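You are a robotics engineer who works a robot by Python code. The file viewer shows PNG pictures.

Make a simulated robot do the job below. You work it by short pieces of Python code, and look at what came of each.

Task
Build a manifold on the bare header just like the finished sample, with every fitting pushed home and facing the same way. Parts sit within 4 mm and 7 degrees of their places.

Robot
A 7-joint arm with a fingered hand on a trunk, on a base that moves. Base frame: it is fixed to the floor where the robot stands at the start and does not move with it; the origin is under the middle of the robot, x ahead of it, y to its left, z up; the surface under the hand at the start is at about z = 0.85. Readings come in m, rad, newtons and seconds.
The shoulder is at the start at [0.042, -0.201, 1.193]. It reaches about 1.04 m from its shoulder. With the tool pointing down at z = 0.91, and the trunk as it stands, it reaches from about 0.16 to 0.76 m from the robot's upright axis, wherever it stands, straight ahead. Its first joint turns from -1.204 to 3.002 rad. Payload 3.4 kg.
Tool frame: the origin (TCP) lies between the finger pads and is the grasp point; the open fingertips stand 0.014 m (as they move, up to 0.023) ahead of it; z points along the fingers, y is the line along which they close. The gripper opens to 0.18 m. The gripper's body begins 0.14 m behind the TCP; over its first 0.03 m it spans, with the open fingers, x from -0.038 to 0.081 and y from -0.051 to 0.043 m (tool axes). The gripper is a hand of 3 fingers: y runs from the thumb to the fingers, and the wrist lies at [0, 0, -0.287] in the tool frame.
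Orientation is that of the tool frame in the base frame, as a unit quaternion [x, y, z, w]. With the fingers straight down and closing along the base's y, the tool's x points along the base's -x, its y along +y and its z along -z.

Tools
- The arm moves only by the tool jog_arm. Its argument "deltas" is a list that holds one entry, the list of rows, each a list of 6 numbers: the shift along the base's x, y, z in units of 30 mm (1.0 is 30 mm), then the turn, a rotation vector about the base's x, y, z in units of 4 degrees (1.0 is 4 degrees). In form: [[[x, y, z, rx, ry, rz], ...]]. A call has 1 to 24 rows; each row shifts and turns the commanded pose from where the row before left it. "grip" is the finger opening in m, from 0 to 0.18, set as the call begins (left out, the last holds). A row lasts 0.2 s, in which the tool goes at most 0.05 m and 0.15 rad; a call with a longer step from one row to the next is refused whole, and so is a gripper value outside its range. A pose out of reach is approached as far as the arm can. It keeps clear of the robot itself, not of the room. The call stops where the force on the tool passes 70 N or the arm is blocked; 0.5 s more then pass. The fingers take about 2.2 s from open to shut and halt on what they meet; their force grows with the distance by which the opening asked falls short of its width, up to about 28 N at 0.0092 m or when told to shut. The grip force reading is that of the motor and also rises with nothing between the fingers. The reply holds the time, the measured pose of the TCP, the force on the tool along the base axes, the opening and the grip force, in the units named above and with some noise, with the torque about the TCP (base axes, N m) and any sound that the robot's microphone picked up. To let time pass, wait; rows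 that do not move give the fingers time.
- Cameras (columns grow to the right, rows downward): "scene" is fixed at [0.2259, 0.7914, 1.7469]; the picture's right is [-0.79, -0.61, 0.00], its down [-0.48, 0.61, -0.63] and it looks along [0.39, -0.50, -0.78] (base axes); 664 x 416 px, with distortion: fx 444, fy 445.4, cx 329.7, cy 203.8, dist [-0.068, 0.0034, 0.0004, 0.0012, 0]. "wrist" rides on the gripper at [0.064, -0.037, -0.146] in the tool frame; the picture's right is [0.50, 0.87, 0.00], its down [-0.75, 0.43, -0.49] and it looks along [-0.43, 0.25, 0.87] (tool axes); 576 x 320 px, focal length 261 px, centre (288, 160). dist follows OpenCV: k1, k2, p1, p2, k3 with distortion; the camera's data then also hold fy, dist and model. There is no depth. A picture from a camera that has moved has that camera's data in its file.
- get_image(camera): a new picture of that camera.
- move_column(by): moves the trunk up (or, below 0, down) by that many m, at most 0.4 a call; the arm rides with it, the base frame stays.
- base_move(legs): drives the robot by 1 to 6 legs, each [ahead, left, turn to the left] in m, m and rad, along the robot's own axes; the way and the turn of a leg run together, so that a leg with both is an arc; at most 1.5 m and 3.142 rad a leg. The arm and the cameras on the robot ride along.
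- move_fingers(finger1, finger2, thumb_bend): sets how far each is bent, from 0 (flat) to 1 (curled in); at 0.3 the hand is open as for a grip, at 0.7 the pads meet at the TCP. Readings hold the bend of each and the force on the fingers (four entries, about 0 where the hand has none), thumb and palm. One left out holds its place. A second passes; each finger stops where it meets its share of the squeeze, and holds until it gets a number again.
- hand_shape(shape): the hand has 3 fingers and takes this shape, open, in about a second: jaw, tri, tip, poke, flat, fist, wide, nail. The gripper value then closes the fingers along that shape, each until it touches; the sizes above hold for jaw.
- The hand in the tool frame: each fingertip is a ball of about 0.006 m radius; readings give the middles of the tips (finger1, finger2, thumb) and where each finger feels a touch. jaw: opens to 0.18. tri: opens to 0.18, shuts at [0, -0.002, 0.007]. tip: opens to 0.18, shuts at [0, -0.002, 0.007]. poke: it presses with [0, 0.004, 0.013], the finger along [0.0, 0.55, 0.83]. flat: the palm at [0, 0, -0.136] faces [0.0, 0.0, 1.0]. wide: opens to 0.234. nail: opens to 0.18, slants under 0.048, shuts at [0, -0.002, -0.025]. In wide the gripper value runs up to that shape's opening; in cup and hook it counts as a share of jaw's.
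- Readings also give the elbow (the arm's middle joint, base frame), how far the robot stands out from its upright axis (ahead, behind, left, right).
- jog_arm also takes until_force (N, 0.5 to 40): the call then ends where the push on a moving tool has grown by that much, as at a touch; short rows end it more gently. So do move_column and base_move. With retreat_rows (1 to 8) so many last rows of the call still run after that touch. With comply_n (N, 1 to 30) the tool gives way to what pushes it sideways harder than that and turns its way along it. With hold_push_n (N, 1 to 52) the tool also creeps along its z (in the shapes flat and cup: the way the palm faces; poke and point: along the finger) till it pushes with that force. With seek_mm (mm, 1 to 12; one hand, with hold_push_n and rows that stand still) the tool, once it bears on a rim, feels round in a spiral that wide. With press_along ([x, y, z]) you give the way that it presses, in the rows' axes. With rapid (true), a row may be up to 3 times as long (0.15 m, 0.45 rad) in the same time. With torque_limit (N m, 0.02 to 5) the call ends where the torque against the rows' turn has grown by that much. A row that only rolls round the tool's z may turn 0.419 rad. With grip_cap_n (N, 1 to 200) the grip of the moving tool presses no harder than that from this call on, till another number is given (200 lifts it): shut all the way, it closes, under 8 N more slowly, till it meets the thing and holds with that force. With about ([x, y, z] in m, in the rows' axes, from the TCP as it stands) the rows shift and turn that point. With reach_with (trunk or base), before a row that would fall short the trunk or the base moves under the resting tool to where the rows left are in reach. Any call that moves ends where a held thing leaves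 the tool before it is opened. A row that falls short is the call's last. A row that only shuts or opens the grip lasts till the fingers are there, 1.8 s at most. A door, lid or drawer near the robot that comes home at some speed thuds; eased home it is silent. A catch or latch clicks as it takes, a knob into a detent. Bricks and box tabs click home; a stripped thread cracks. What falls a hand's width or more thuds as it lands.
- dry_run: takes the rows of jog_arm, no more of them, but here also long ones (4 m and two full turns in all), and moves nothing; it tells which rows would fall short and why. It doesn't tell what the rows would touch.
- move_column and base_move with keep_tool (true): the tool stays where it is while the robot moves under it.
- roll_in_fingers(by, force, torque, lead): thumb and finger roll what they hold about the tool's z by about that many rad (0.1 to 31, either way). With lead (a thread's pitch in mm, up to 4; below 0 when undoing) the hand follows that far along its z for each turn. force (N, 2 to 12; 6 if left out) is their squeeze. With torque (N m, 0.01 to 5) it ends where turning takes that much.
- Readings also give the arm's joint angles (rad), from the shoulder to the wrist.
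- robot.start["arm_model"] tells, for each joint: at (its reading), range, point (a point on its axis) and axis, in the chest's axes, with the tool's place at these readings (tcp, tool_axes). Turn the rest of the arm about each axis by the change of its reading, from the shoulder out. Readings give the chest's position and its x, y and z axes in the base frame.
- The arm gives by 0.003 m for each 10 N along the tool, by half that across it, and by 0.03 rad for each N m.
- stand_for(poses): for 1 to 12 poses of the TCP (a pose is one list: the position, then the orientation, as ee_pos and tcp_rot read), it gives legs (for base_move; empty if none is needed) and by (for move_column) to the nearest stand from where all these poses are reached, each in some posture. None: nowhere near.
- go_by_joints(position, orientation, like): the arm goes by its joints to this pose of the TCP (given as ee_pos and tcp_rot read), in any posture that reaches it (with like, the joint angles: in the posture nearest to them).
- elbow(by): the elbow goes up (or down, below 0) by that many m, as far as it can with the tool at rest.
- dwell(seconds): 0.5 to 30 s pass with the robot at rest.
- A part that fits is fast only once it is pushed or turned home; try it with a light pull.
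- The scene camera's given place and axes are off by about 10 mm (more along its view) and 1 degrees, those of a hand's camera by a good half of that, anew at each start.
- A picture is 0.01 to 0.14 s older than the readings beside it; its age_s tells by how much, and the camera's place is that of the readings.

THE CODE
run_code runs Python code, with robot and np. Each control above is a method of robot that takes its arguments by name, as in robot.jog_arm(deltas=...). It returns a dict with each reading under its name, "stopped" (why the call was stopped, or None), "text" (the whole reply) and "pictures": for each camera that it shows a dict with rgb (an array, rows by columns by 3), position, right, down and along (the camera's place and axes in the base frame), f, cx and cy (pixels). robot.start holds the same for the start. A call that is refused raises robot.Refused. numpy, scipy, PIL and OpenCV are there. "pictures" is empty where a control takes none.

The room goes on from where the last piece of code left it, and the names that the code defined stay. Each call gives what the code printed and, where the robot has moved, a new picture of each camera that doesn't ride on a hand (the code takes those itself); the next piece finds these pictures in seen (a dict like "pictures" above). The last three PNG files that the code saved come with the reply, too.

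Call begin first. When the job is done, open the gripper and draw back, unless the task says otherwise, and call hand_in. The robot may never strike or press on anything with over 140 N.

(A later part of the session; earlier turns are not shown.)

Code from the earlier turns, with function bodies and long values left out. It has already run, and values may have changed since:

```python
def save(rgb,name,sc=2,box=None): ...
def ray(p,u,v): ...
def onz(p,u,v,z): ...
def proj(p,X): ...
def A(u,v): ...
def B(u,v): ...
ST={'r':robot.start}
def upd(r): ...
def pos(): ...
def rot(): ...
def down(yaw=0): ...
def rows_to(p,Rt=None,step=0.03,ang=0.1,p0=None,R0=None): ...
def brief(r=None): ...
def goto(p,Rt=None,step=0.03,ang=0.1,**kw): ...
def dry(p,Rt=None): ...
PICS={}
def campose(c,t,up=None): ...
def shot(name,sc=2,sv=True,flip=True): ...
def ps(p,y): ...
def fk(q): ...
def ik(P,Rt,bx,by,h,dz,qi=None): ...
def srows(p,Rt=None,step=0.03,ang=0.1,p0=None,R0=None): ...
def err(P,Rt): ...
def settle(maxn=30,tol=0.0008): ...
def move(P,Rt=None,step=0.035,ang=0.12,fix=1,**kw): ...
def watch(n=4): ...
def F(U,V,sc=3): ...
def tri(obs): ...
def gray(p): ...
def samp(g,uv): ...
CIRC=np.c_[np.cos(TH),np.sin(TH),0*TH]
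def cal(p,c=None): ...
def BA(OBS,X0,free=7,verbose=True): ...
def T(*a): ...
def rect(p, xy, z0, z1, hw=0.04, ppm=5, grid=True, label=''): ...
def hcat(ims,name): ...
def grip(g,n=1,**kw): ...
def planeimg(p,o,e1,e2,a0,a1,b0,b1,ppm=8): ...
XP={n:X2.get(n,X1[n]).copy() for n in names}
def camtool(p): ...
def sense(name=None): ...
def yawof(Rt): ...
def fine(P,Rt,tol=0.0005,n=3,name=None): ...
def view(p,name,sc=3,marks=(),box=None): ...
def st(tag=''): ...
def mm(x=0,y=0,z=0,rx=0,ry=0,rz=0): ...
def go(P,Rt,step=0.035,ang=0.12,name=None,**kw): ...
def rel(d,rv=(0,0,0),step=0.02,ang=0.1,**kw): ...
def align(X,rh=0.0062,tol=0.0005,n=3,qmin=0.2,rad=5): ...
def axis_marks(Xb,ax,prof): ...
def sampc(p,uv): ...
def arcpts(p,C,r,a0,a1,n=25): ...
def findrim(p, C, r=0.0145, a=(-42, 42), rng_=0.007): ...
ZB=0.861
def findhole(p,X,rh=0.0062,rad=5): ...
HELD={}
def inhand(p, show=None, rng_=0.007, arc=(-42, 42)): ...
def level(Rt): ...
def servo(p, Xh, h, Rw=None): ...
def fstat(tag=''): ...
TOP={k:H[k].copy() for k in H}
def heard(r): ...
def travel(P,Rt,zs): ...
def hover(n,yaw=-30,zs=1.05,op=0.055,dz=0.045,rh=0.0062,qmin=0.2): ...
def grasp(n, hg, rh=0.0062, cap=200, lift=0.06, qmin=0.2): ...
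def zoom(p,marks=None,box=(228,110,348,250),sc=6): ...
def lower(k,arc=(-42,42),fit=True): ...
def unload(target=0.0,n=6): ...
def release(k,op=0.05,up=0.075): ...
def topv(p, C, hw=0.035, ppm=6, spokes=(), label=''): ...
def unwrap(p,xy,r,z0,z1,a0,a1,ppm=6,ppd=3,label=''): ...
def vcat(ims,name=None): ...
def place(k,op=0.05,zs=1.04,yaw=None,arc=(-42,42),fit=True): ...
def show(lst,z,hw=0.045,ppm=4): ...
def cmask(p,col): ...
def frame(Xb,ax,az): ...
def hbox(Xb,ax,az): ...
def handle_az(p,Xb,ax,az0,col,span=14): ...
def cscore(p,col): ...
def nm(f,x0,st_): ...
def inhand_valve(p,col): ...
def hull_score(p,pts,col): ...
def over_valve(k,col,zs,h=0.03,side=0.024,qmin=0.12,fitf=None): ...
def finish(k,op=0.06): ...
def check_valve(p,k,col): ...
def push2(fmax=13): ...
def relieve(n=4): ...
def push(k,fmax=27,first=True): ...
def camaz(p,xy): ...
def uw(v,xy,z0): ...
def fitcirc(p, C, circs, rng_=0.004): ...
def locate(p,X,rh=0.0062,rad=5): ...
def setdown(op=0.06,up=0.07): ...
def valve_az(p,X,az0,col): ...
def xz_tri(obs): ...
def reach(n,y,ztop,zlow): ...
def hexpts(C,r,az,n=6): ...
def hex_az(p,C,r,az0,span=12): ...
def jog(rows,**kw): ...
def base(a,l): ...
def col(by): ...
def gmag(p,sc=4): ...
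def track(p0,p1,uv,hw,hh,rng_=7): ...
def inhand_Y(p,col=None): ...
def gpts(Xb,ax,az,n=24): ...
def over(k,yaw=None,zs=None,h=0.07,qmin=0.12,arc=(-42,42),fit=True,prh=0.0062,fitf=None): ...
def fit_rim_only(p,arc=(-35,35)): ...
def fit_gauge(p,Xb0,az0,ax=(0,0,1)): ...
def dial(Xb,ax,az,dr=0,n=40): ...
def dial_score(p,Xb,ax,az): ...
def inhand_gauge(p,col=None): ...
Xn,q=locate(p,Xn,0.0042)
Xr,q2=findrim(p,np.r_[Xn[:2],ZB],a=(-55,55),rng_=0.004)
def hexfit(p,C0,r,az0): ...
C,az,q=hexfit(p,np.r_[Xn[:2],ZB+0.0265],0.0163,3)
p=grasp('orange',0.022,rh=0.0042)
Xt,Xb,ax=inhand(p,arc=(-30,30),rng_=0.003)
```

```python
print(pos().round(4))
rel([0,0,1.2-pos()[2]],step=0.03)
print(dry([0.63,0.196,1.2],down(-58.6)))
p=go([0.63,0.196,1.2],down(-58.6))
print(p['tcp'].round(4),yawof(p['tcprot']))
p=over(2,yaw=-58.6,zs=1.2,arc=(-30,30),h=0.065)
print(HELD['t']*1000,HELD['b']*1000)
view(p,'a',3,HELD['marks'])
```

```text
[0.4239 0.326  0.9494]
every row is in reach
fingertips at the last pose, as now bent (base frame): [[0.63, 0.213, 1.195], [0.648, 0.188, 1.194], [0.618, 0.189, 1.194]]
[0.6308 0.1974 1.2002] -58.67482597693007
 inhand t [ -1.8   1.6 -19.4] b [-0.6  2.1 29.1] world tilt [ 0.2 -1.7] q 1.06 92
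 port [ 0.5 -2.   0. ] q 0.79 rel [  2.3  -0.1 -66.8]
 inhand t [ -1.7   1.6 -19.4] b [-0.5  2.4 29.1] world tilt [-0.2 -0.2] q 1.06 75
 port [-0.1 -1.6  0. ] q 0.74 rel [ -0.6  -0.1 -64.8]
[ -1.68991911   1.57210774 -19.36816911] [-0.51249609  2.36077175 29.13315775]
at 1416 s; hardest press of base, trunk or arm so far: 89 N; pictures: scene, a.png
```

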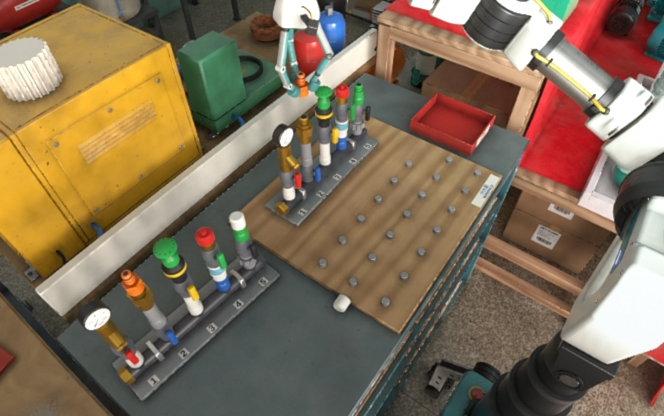

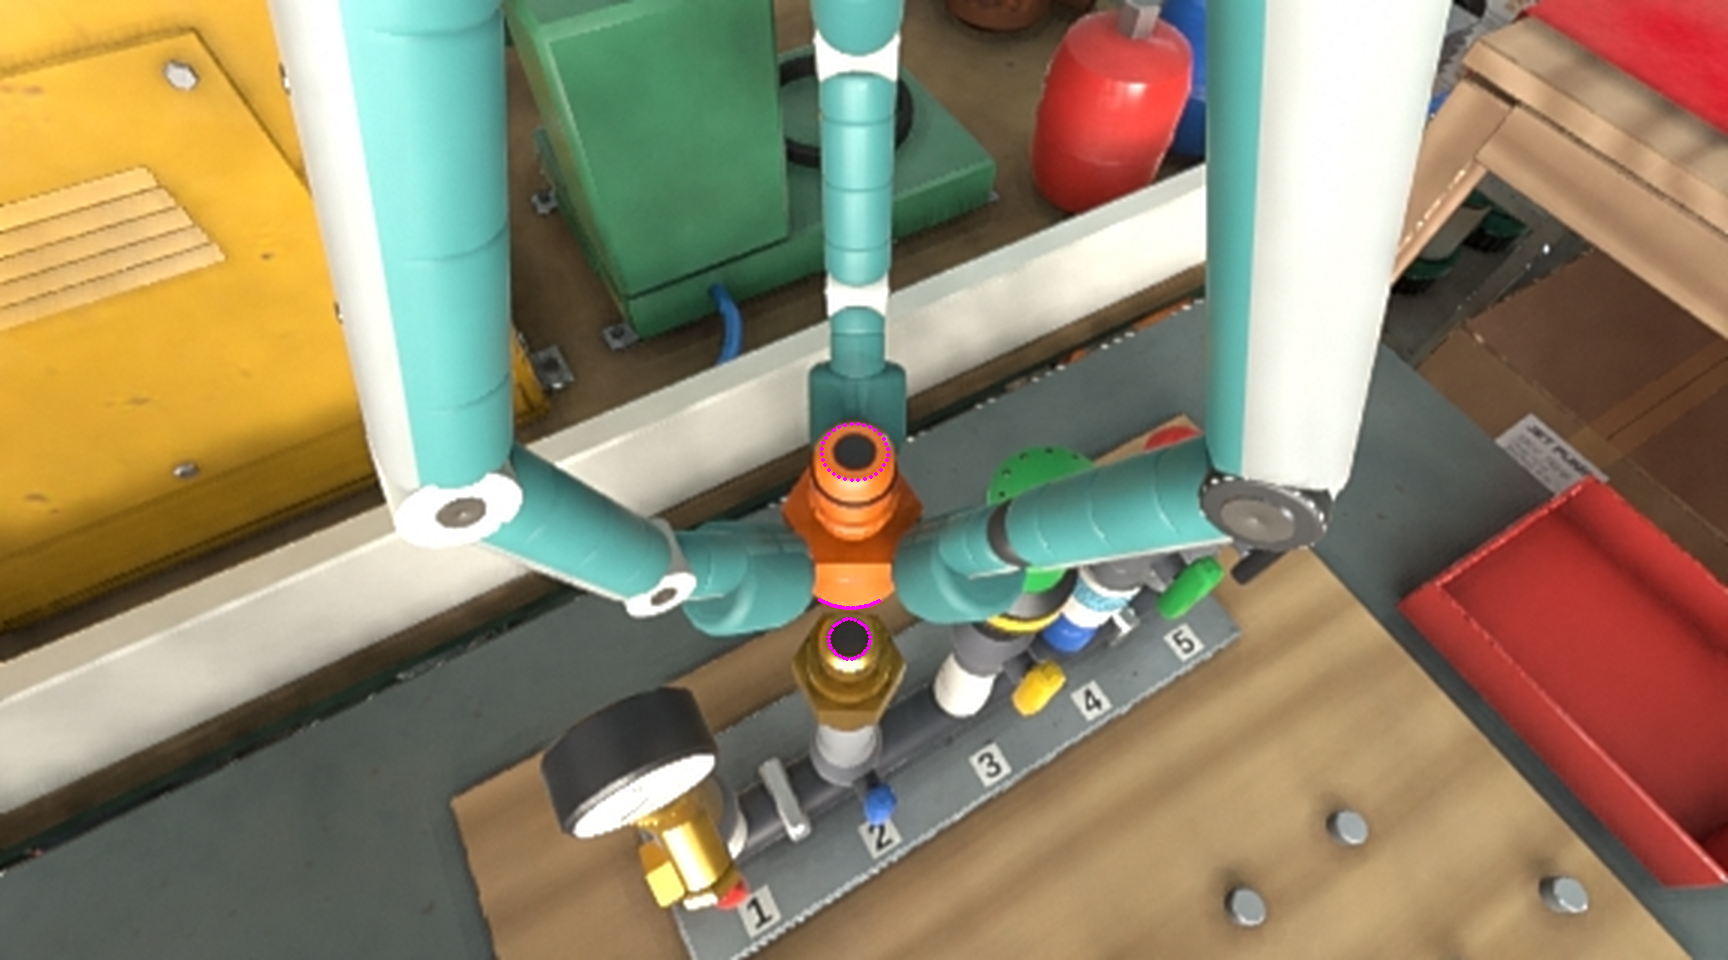

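```python
p=lower(2,fit=False)
view(p,'a',3)
ok=push(2)
print(ok,pos().round(4), ST['r'].get('opening'), ST['r'].get('gripper'))
p=sense(); view(p,'b',3)
```

```text
near [ 1.4 -3.  -2.5]
  d 4.7 F [-0.48, 0.84, 3.82] []
  d 7.2 F [-0.78  0.68  3.58] []
  d 8.9 F [-1.18  0.92  5.46] []
  d 8.6 F [-0.81  0.71  7.06] []
  d 11.6 F [-0.31  0.78  9.84] []
  d 10.8 F [-1.01  0.56 11.55] []
  d 11.7 F [-1.02  0.07 13.83] []
  d 14.8 F [-0.66  0.25 12.8 ] ['heard: snap']
  d 15.2 F [-0.6   0.46 13.63] []
True [0.7622 0.1942 1.1164] 0.0242 None
at 1435 s; hardest press of base, trunk or arm so far: 89 N; pictures: scene, a.png, b.png
```

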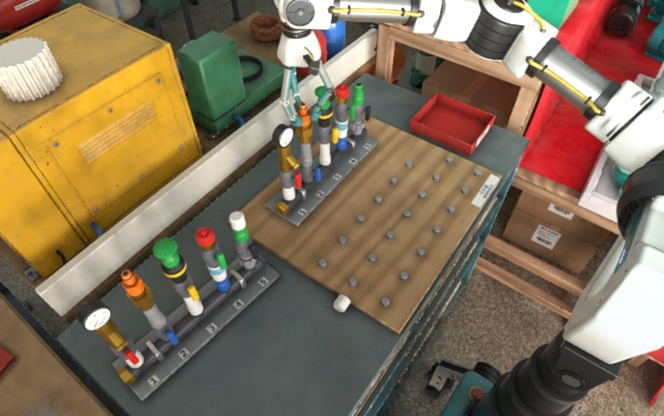

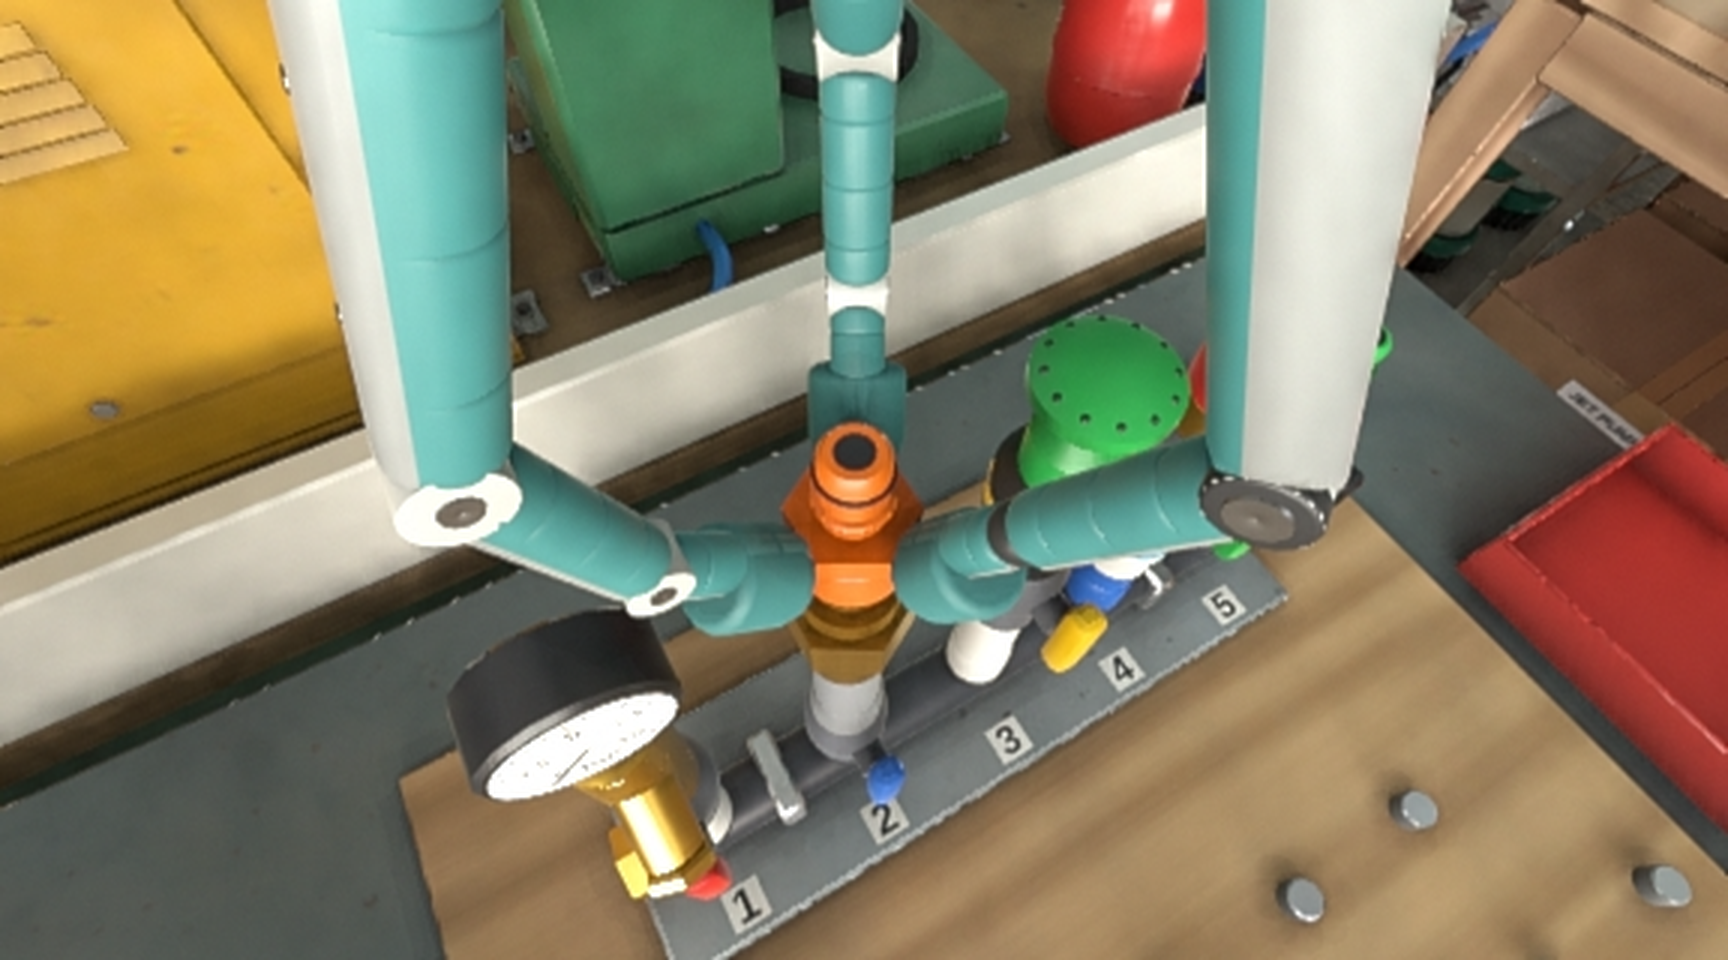

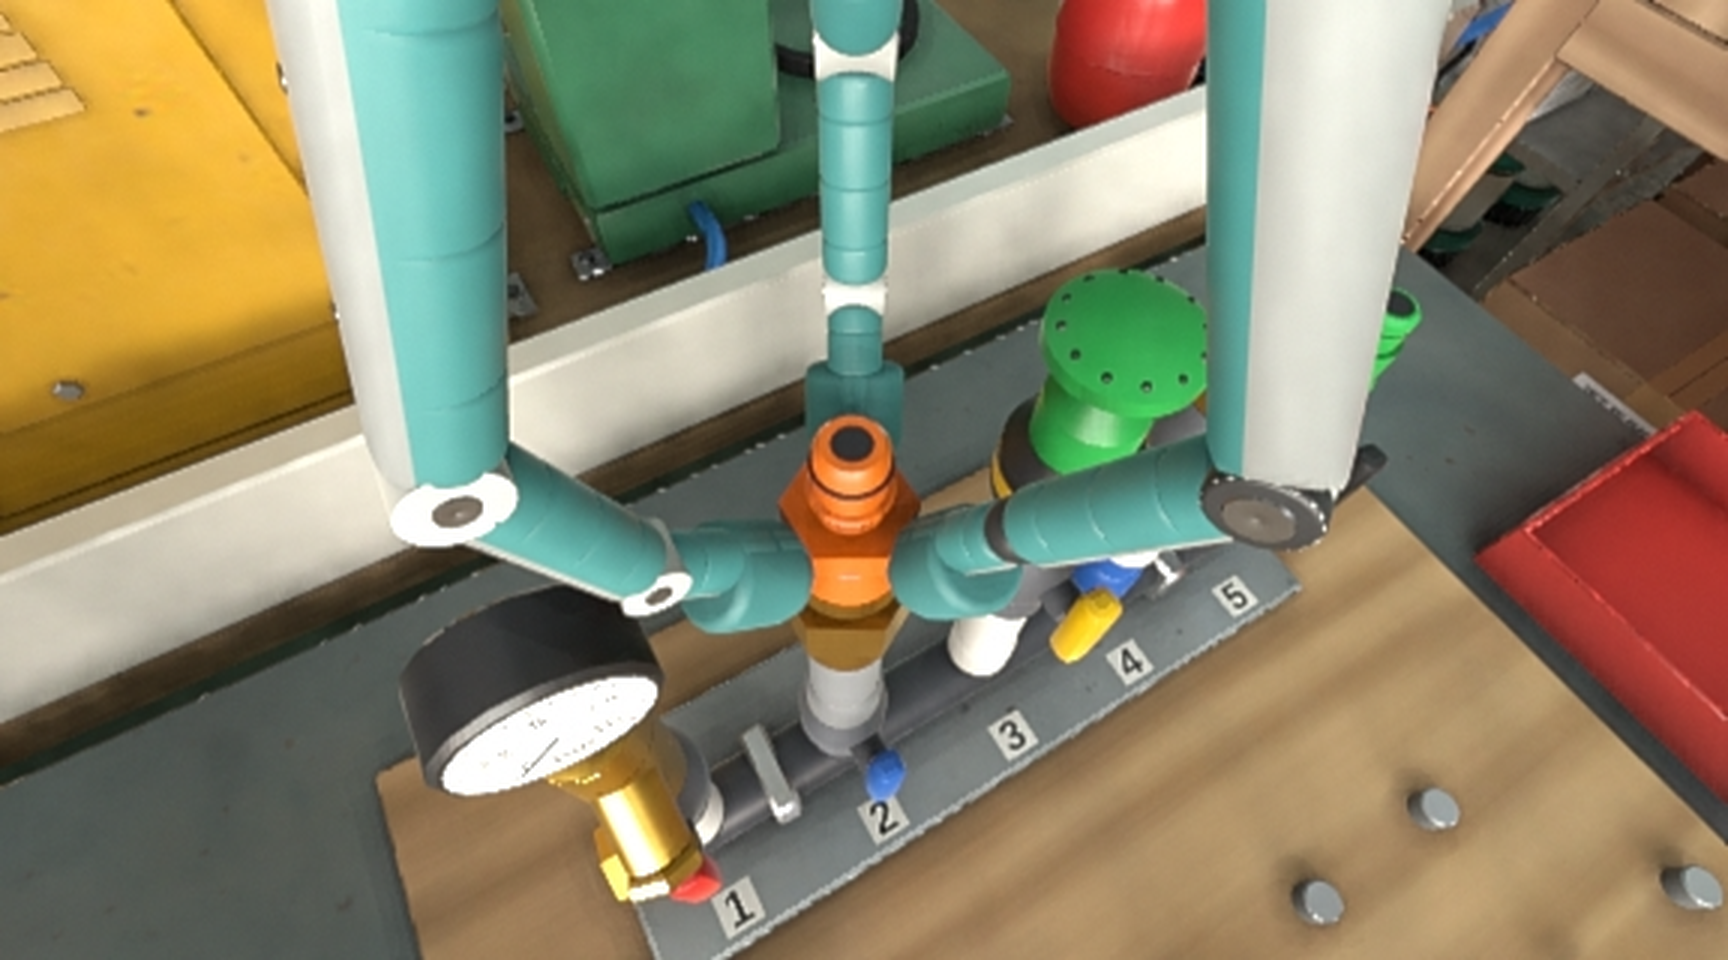

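```python
p=release(2,op=0.042,up=0.085)
view(p,'a',3)
```

```text
pull [-0.62, 0.77, -3.32] rise 0.1 []
 top [ 0.8 -1.5  0. ] q 1.00 [0.76385799 0.19633333 1.13594388]
at 1452 s; hardest press of base, trunk or arm so far: 89 N; pictures: scene, a.png
```

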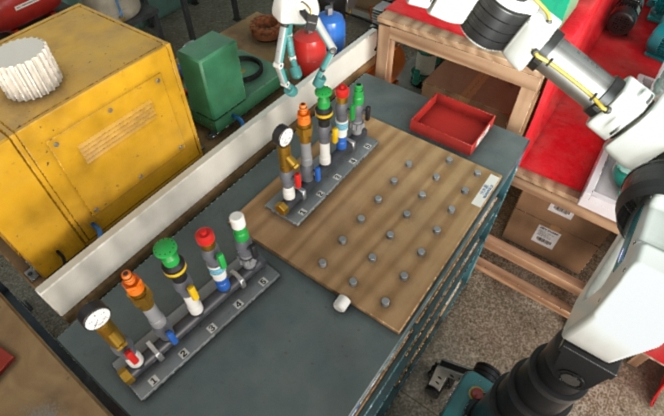

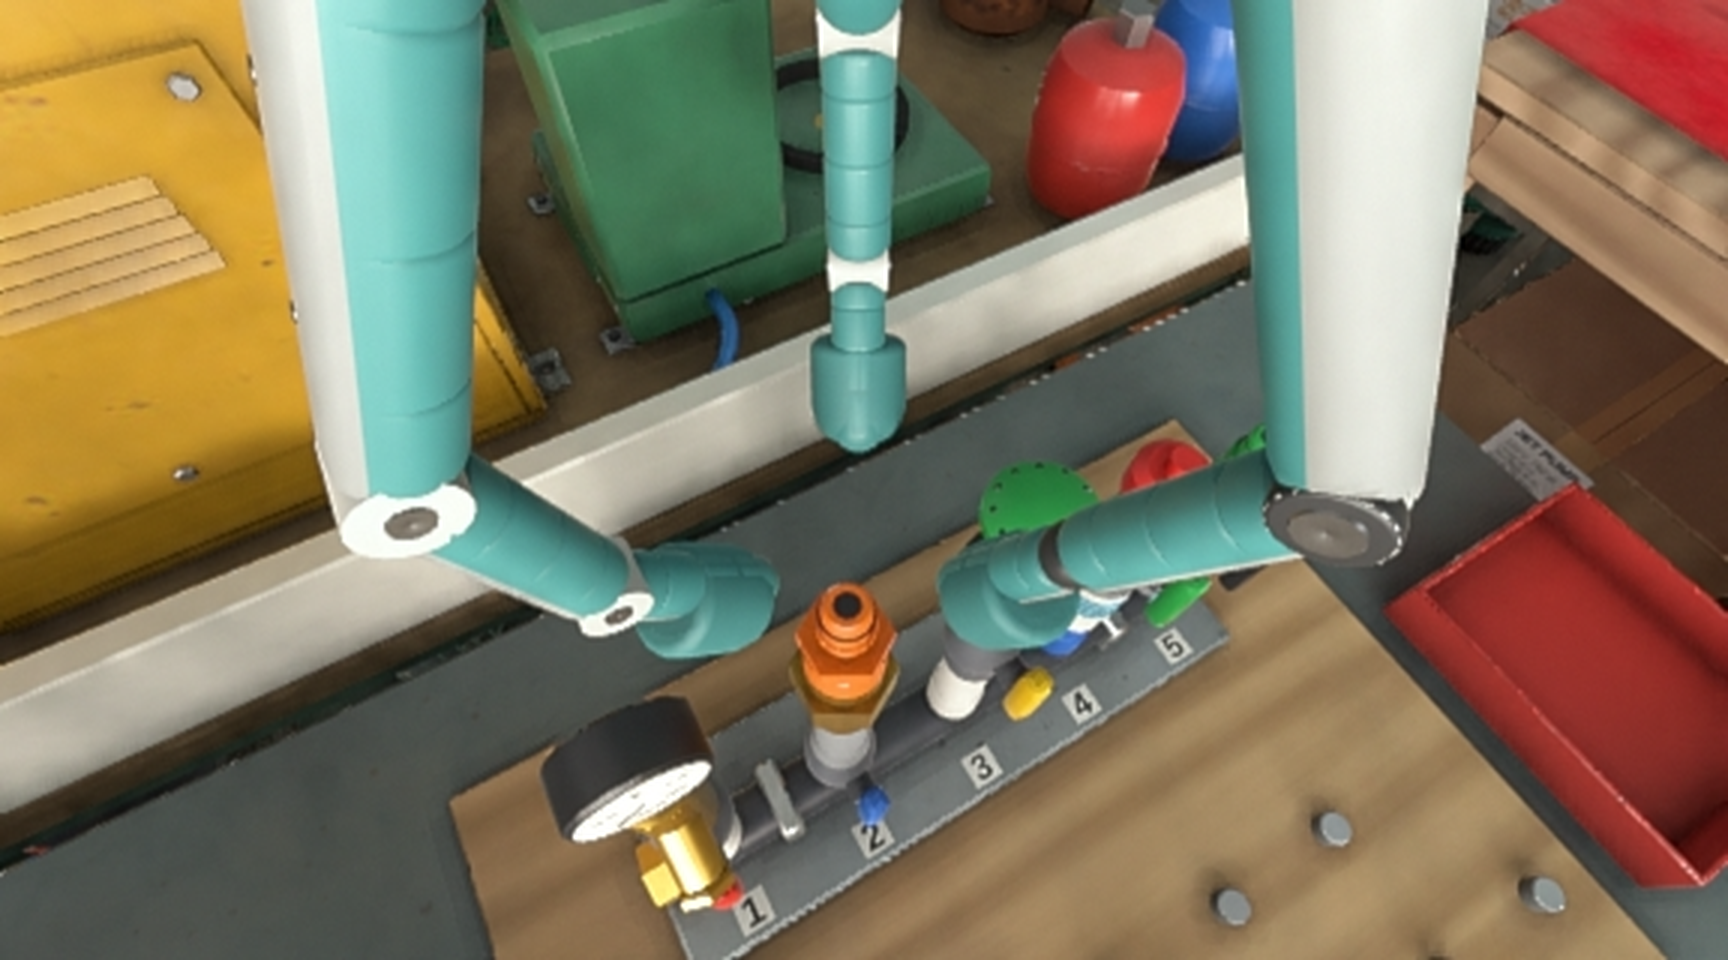

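```python
grip(0.07)
p=go([0.58,0.25,1.2],down(-45))
print(dry([0.50,0.42,1.05],down(-30)))
p=go([0.50,0.42,1.05],down(-30))
p=go([0.50,0.42,0.94],down(-30),name='c1')
a=view(p,None,3)
print(dry([0.50,0.42,0.94],down(60)))
p=go([0.50,0.42,0.94],down(60),name='c2')
b=view(p,None,3)
a.save('a.png'); b.save('b.png')
```

```text
every row is in reach
fingertips at the last pose, as now bent (base frame): [[0.479, 0.457, 1.043], [0.541, 0.421, 1.043], [0.479, 0.385, 1.043]]
every row is in reach
fingertips at the last pose, as now bent (base frame): [[0.463, 0.4, 0.932], [0.499, 0.463, 0.932], [0.535, 0.4, 0.932]]
at 1464 s; hardest press of base, trunk or arm so far: 89 N; pictures: scene, a.png, b.png
```

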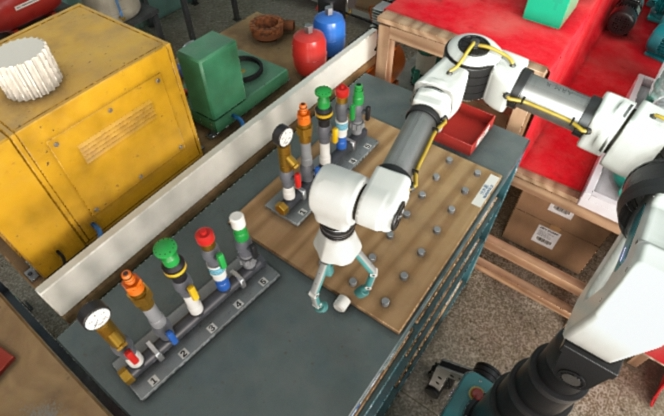

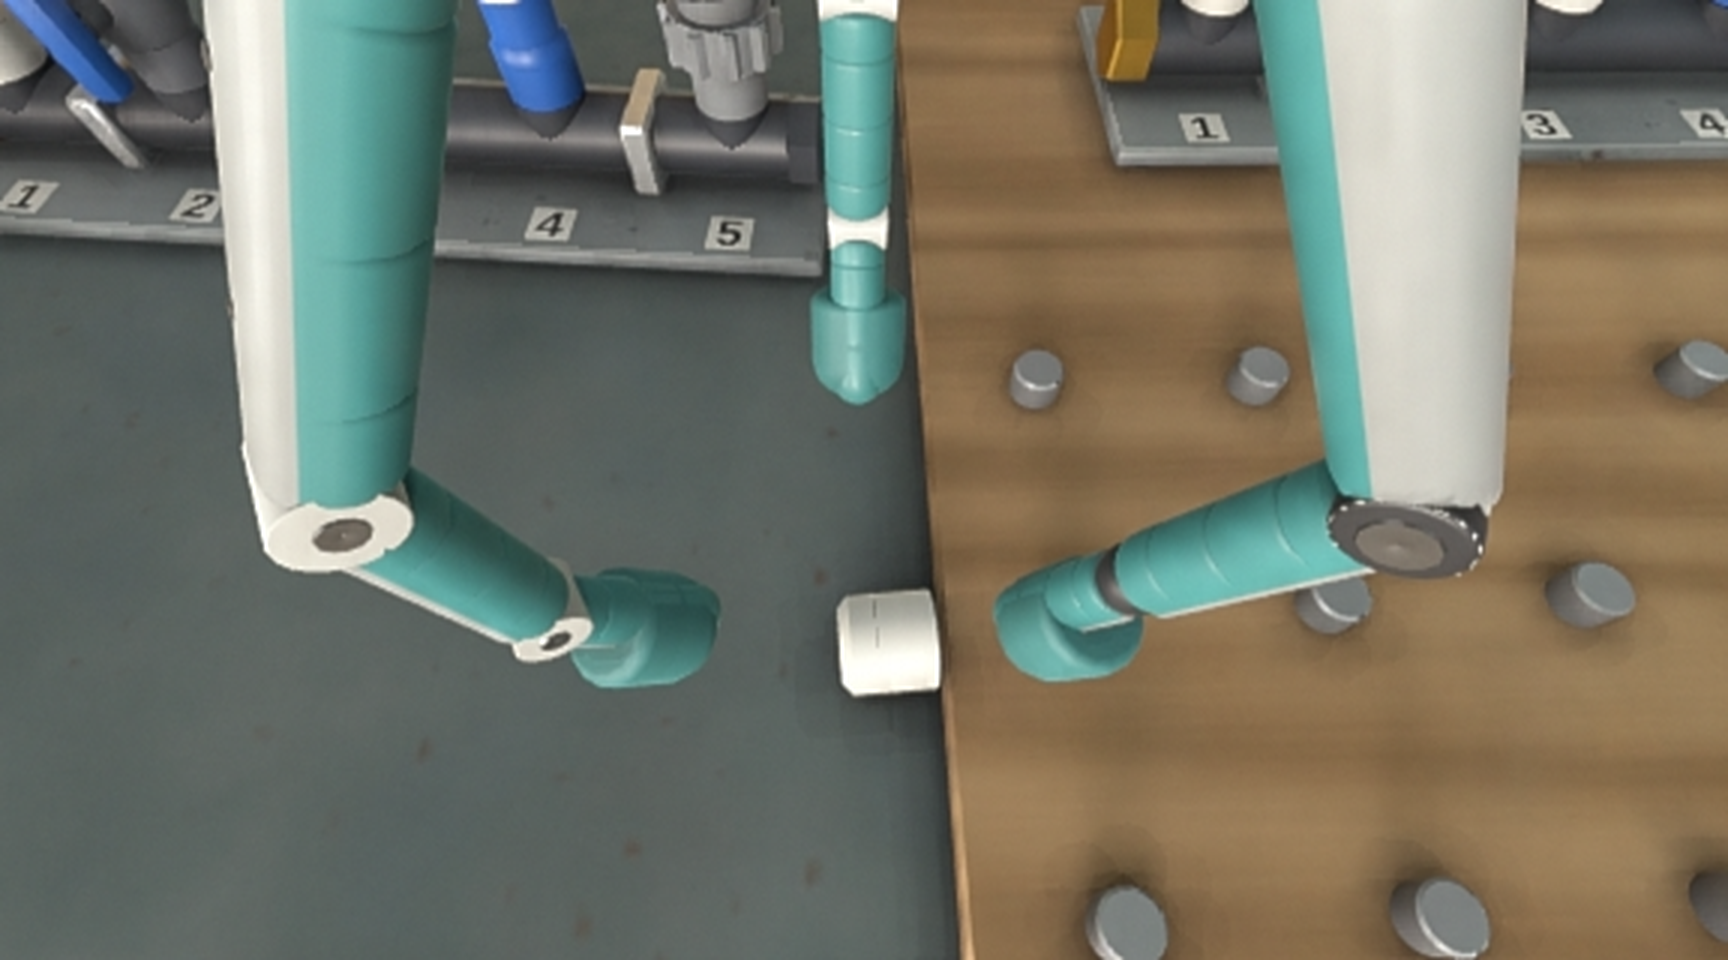

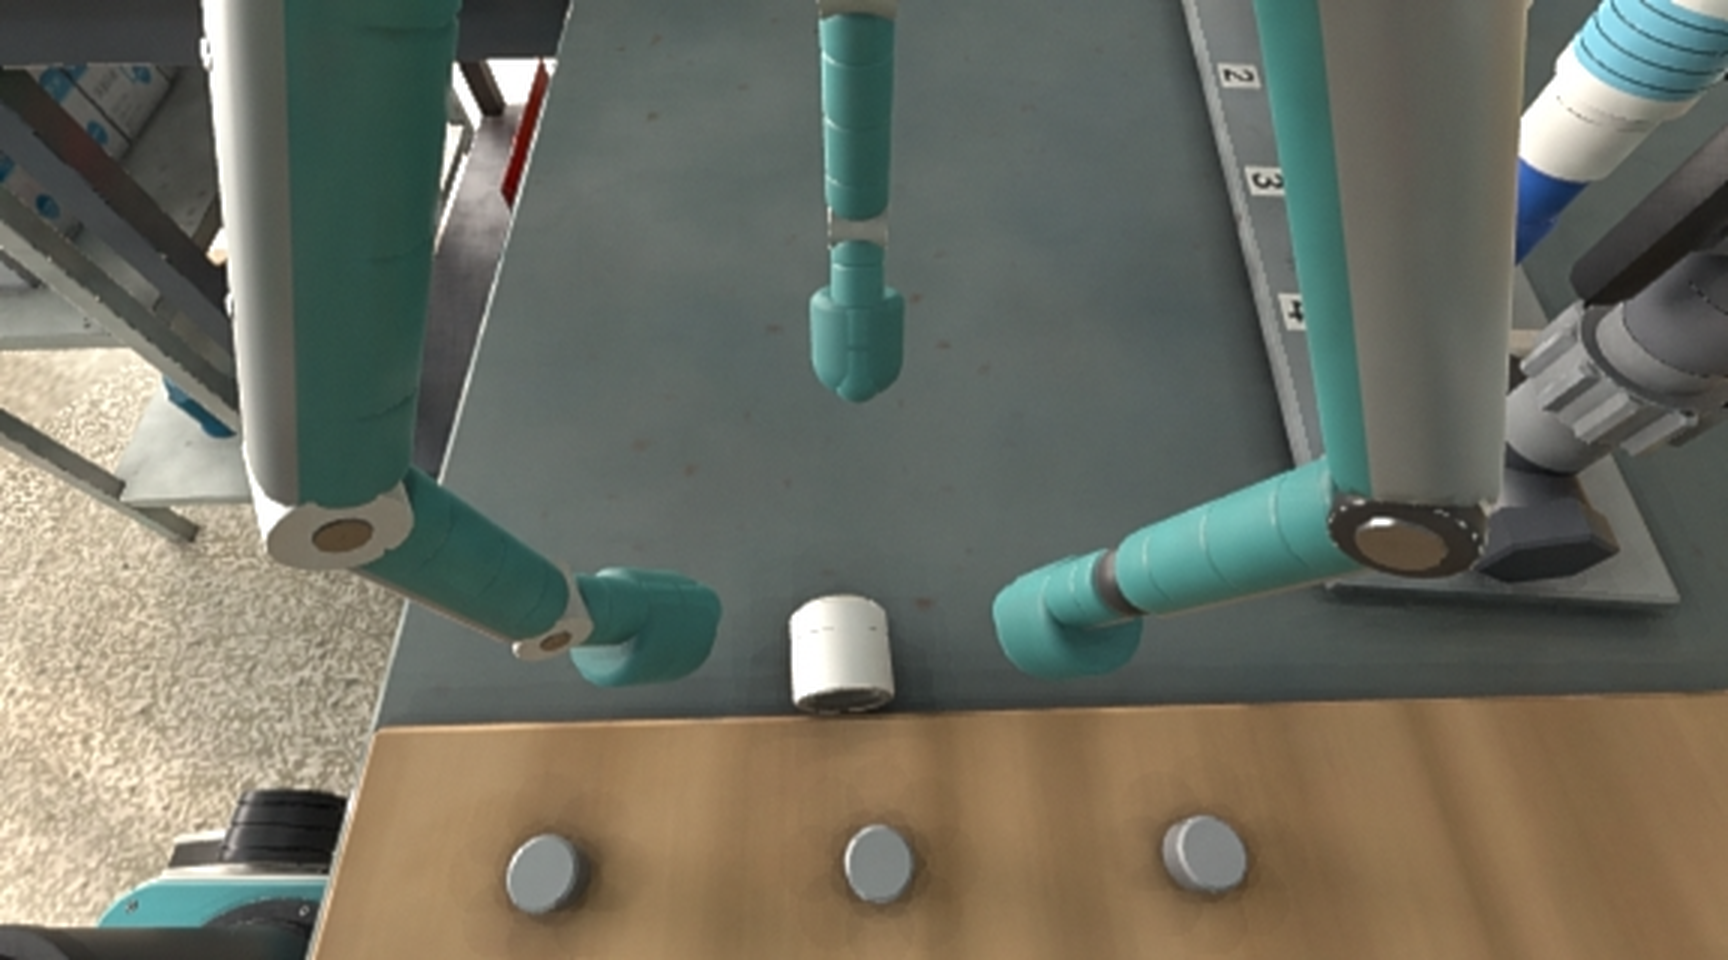

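```python
from scipy.optimize import minimize, least_squares
import cv2
def cap_pts(c,a,Rr=0.0145,L=0.030,ch=0.003,n=48):
    # c: centre of the mouth, a: unit axis from mouth to closed end
    a=np.array(a,float); a/=np.linalg.norm(a); u=np.cross(a,[0.3,0.5,0.8]); u/=np.linalg.norm(u); v=np.cross(a,u)
    t=np.linspace(0,2*np.pi,n,endpoint=False); C=np.outer(np.cos(t),u)+np.outer(np.sin(t),v)
    return np.vstack([c+C*Rr,c+a*(L-ch)+C*Rr,c+a*L+C*(Rr-ch)])
def white_contour(p,X,rad=35,thr=None,up=4):
    u,v=proj(p,np.atleast_2d(X))[0]; x0,y0=int(u-rad),int(v-rad)
    im=p['rgb'][y0:y0+2*rad,x0:x0+2*rad].astype(np.float32); g=im.min(2)
    g=cv2.resize(g,None,fx=up,fy=up,interpolation=cv2.INTER_CUBIC)
    thr=150 if thr is None else thr
    m=(g>thr).astype(np.uint8); n,lab,stt,cen=cv2.connectedComponentsWithStats(m)
    k=1+np.argmax(stt[1:,4]); cs,_=cv2.findContours((lab==k).astype(np.uint8),cv2.RETR_EXTERNAL,cv2.CHAIN_APPROX_NONE)
    c=max(cs,key=len)[:,0,:].astype(float); return (c+0.5)/up+[x0,y0]
def sd_hull(uv,pts):
    h=cv2.convexHull(uv.astype(np.float32)); return np.array([cv2.pointPolygonTest(h,(float(x),float(y)),True) for x,y in pts])
P1,P2=cal(PICS['c1']),cal(PICS['c2'])
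X0=np.array([0.497,0.412,0.864])
C1=white_contour(P1,X0)[::4]; C2=white_contour(P2,X0,thr=140)[::4]
def capm(x):
    a=np.array([np.cos(x[3]),np.sin(x[3]),0]); return cap_pts(np.array(x[:3])/1000,a,x[4]/1000,x[5]/1000,x[6]/1000)
def res(x):
    M=capm(x); return np.r_[sd_hull(proj(P1,M),C1),sd_hull(proj(P2,M),C2)]
s=least_squares(res,[497,397,863.5,np.pi/2,14.5,30,3],loss='soft_l1',f_scale=0.3,diff_step=None,x_scale=[1,1,1,0.05,1,1,1],jac=lambda x:np.array([(res(x+np.eye(7)[i]*h)-res(x-np.eye(7)[i]*h))/(2*h) for i,h in enumerate([.1,.1,.1,.005,.1,.1,.1])]).T)
print(s.x.round(2),np.degrees(s.x[3]),np.median(abs(s.fun)))
M=capm(s.x)
hcat([view(P1,None,8,[M],(250,170,340,260)),view(P2,None,8,[M],(235,170,325,260))]).save('a.png')
print('board edge',onz(P2,*F(780,717),0.861),onz(P2,*F(900,714),0.861),onz(P1,*F(935,590),0.861),onz(P1,*F(945,700),0.861))
print(ST['r']['text'])
```

```text
[492.52 396.94 863.55   1.63  11.77  26.94  -0.95] 93.17406151237591 0.29239595393696494
Traceback (most recent call last):
  File "code121", line 28, in <module>
    hcat([view(P1,None,8,[M],(250,170,340,260)),view(P2,None,8,[M],(235,170,325,260))]).save('a.png')
    ~~~~^^^^^^^^^^^^^^^^^^^^^^^^^^^^^^^^^^^^^^^^^^^^^^^^^^^^^^^^^^^^^^^^^^^^^^^^^^^^^^^
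TypeError: hcat() missing 1 required positional argument: 'name'
at 1464 s; hardest press of base, trunk or arm so far: 89 N; pictures: none, as the robot has not moved
```

```python
hcat([view(P1,None,8,[M,C1],(250,170,340,260)),view(P2,None,8,[M,C2],(235,170,325,260))],'a')
print('board edge',onz(P2,*F(780,717),0.861),onz(P2,*F(900,714),0.861),onz(P1,*F(935,590),0.861),onz(P1,*F(945,700),0.861))
print(ST['r']['text']); print(P1['position'],P2['position'])
```

```text
Traceback (most recent call last):
  File "code122", line 1, in <module>
    hcat([view(P1,None,8,[M,C1],(250,170,340,260)),view(P2,None,8,[M,C2],(235,170,325,260))],'a')
    ~~~~^^^^^^^^^^^^^^^^^^^^^^^^^^^^^^^^^^^^^^^^^^^^^^^^^^^^^^^^^^^^^^^^^^^^^^^^^^^^^^^^^^^^^^^^^
  File "code20", line 29, in hcat
    if name: W.save(name)
             ~~~~~~^^^^^^
ValueError: unknown file extension:
at 1464 s; hardest press of base, trunk or arm so far: 89 N; pictures: none, as the robot has not moved
```

```python
hcat([view(P1,None,8,[M,C1],(250,170,340,260)),view(P2,None,8,[M,C2],(235,170,325,260))],'a.png')
print('board edge',onz(P2,*F(780,717),0.861),onz(P2,*F(900,714),0.861),onz(P1,*F(935,590),0.861),onz(P1,*F(945,700),0.861))
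print(ST['r']['text']); print(P1['position'],P2['position'])
```

```text
board edge [0.4766678  0.39359682 0.861     ] [0.51139329 0.39431984 0.861     ] [0.51152344 0.39530786 0.861     ] [0.47734831 0.39394417 0.861     ]
t: 1464.4
ee_pos: [0.5006, 0.4201, 0.9401]
tcp_rot: [-0.498, 0.867, 0.003, 0.0]
wrist_force: [0.2, 0.1, 0.7]
ft_torque: [-0.02, 0.0, -0.01]
opening: 0.0709
gripper_force: 0.1
shape: jaw
bend: [0.55, 0.54, 0.54]
finger forces: [0.0, 0.0, 0.0, 0.0, 0.1, 0.0]
fingertips: [[0.0358, 0.0208, 0.007], [-0.0363, 0.0207, 0.0071], [-0.0003, -0.0405, 0.0069]]
joint angles: [1.665, 0.089, -1.707, 1.855, 1.595, -1.424, -0.857]
elbow: [0.4637, 0.0584, 1.2792]
joints allow a turn about the tool's z of: [3.84, -2.094]
trunk travel left (down, up): [-0.358, 0.185]
robot x, y, heading: [0.0525, 0.2612, -0.0]
stands out: [0.525, 0.279, 0.27, 0.275]
chest position: [0.063, 0.2596, 1.2569]
chest axes: [[0.9995, -0.0025, -0.0321], [0.0025, 1.0, 0.0015], [0.0321, -0.0015, 0.9995]]
hardest press of base, trunk or arm so far: 89 N
stops so far: 2
[0.4220994  0.41941479 1.09204146] [0.50021143 0.34216498 1.09171968]
at 1464 s; hardest press of base, trunk or arm so far: 89 N; pictures: a.png
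```

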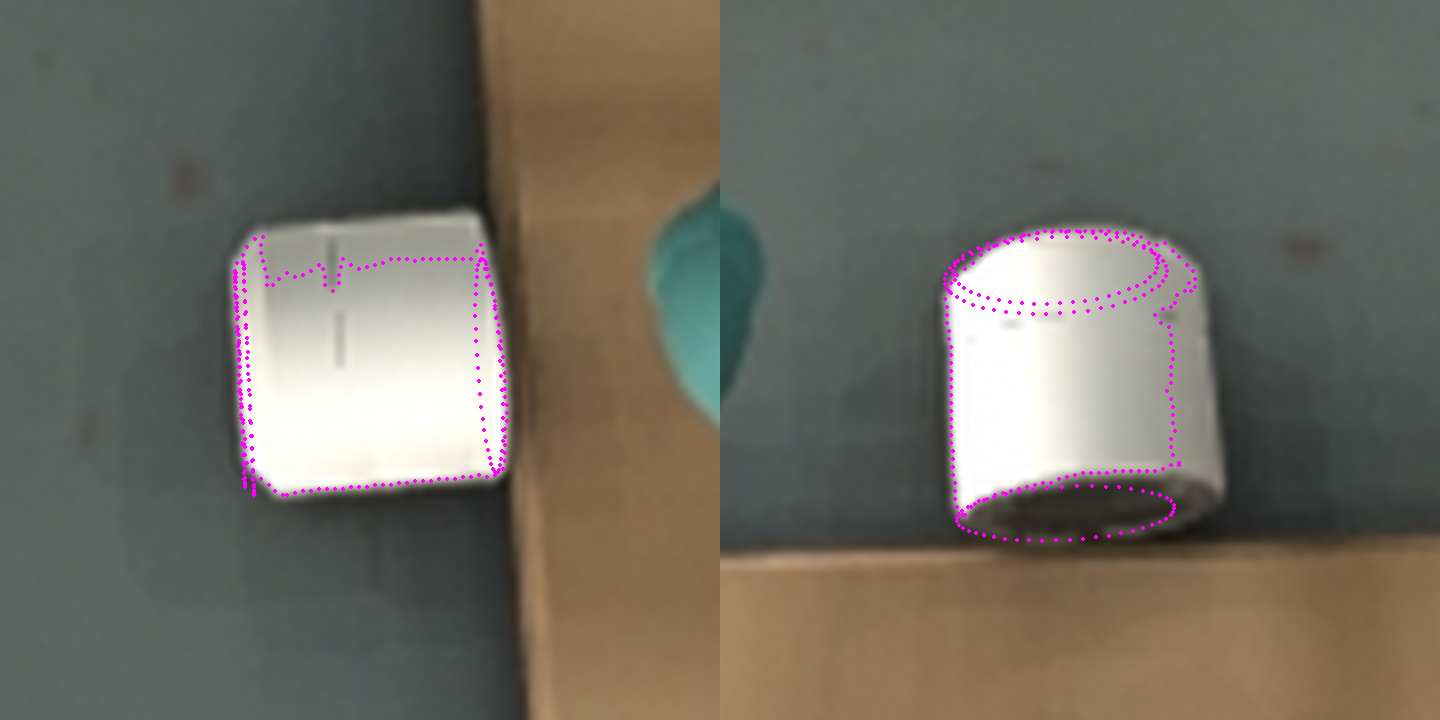

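```python
def clk(pts,box,sc,off=0): return np.array([(576-(box[0]+(U-off)/sc),320-(box[1]+V/sc)) for U,V in pts])
C1=clk([(262,226),(370,217),(474,209),(494,280),(506,380),(506,472),(400,484),(280,496),(246,468),(235,360),(230,264)],(250,170),8)
C2=clk([(944,290),(948,400),(954,515),(1000,238),(1080,225),(1160,238),(1200,275),(1214,390),(1226,495),(1170,528),(1090,541),(1010,543)],(235,170),8,720)
HS=[.1,.1,.1,.005,.1,.1,.1]
def nj(f,hs): return lambda x:np.array([(f(x+np.eye(len(x))[i]*h)-f(x-np.eye(len(x))[i]*h))/(2*h) for i,h in enumerate(hs)]).T
def res2(x): return np.r_[res(x),(x[2]-x[4]-849.3)*0.5]
s=least_squares(res2,[495,397,863.5,np.pi/2,14.5,29,3],loss='soft_l1',f_scale=0.3,x_scale=[1,1,1,0.05,1,1,1],jac=nj(res2,HS))
print(s.x.round(2),np.degrees(s.x[3]),s.fun.round(2))
M=capm(s.x); CAP=s.x.copy()
hcat([view(P1,None,8,[M],(250,170,340,260)),view(P2,None,8,[M],(235,170,325,260))],'a.png')
for b in [(0.6,0.6,0.6),(0.62,0.66,0.62),(0.64,0.58,0.64)]:
    r=upd(robot.move_fingers(finger1=b[0],finger2=b[1],thumb_bend=b[2])); print(b,r['bend'],r['fingertips'],[round(np.hypot(*t[:2])*1000,1) for t in r['fingertips']],r['opening'])
p=sense('f1'); view(p,'b',3)
```

```text
[495.21 397.24 864.22   1.67  14.74  28.05   2.78] 95.47525995551949 [-0.06  0.02  0.05  0.03 -0.02 -0.33  0.01 -0.05  0.08 -0.15  0.18  0.13
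  0.09  0.05 -0.33 -0.02  0.11  0.01 -0.04  0.    0.    0.13  0.03  0.09]
(0.6, 0.6, 0.6) [0.6, 0.6, 0.59] [[0.026, 0.0141, 0.0068], [-0.025, 0.0156, 0.0068], [-0.0005, -0.0295, 0.0077]] [np.float64(29.6), np.float64(29.5), np.float64(29.5)] 0.0353
(0.62, 0.66, 0.62) [0.62, 0.66, 0.61] [[0.0213, 0.0122, 0.0073], [-0.0128, 0.0088, 0.0071], [0.0001, -0.0249, 0.0077]] [np.float64(24.5), np.float64(15.5), np.float64(24.9)] 0.0275
(0.64, 0.58, 0.64) [0.64, 0.57, 0.64] [[0.0176, 0.0107, 0.0072], [-0.0298, 0.0176, 0.0072], [-0.0002, -0.0199, 0.0074]] [np.float64(20.6), np.float64(34.6), np.float64(19.9)] 0.0196
at 1467 s; hardest press of base, trunk or arm so far: 89 N; pictures: scene, a.png, b.png
```

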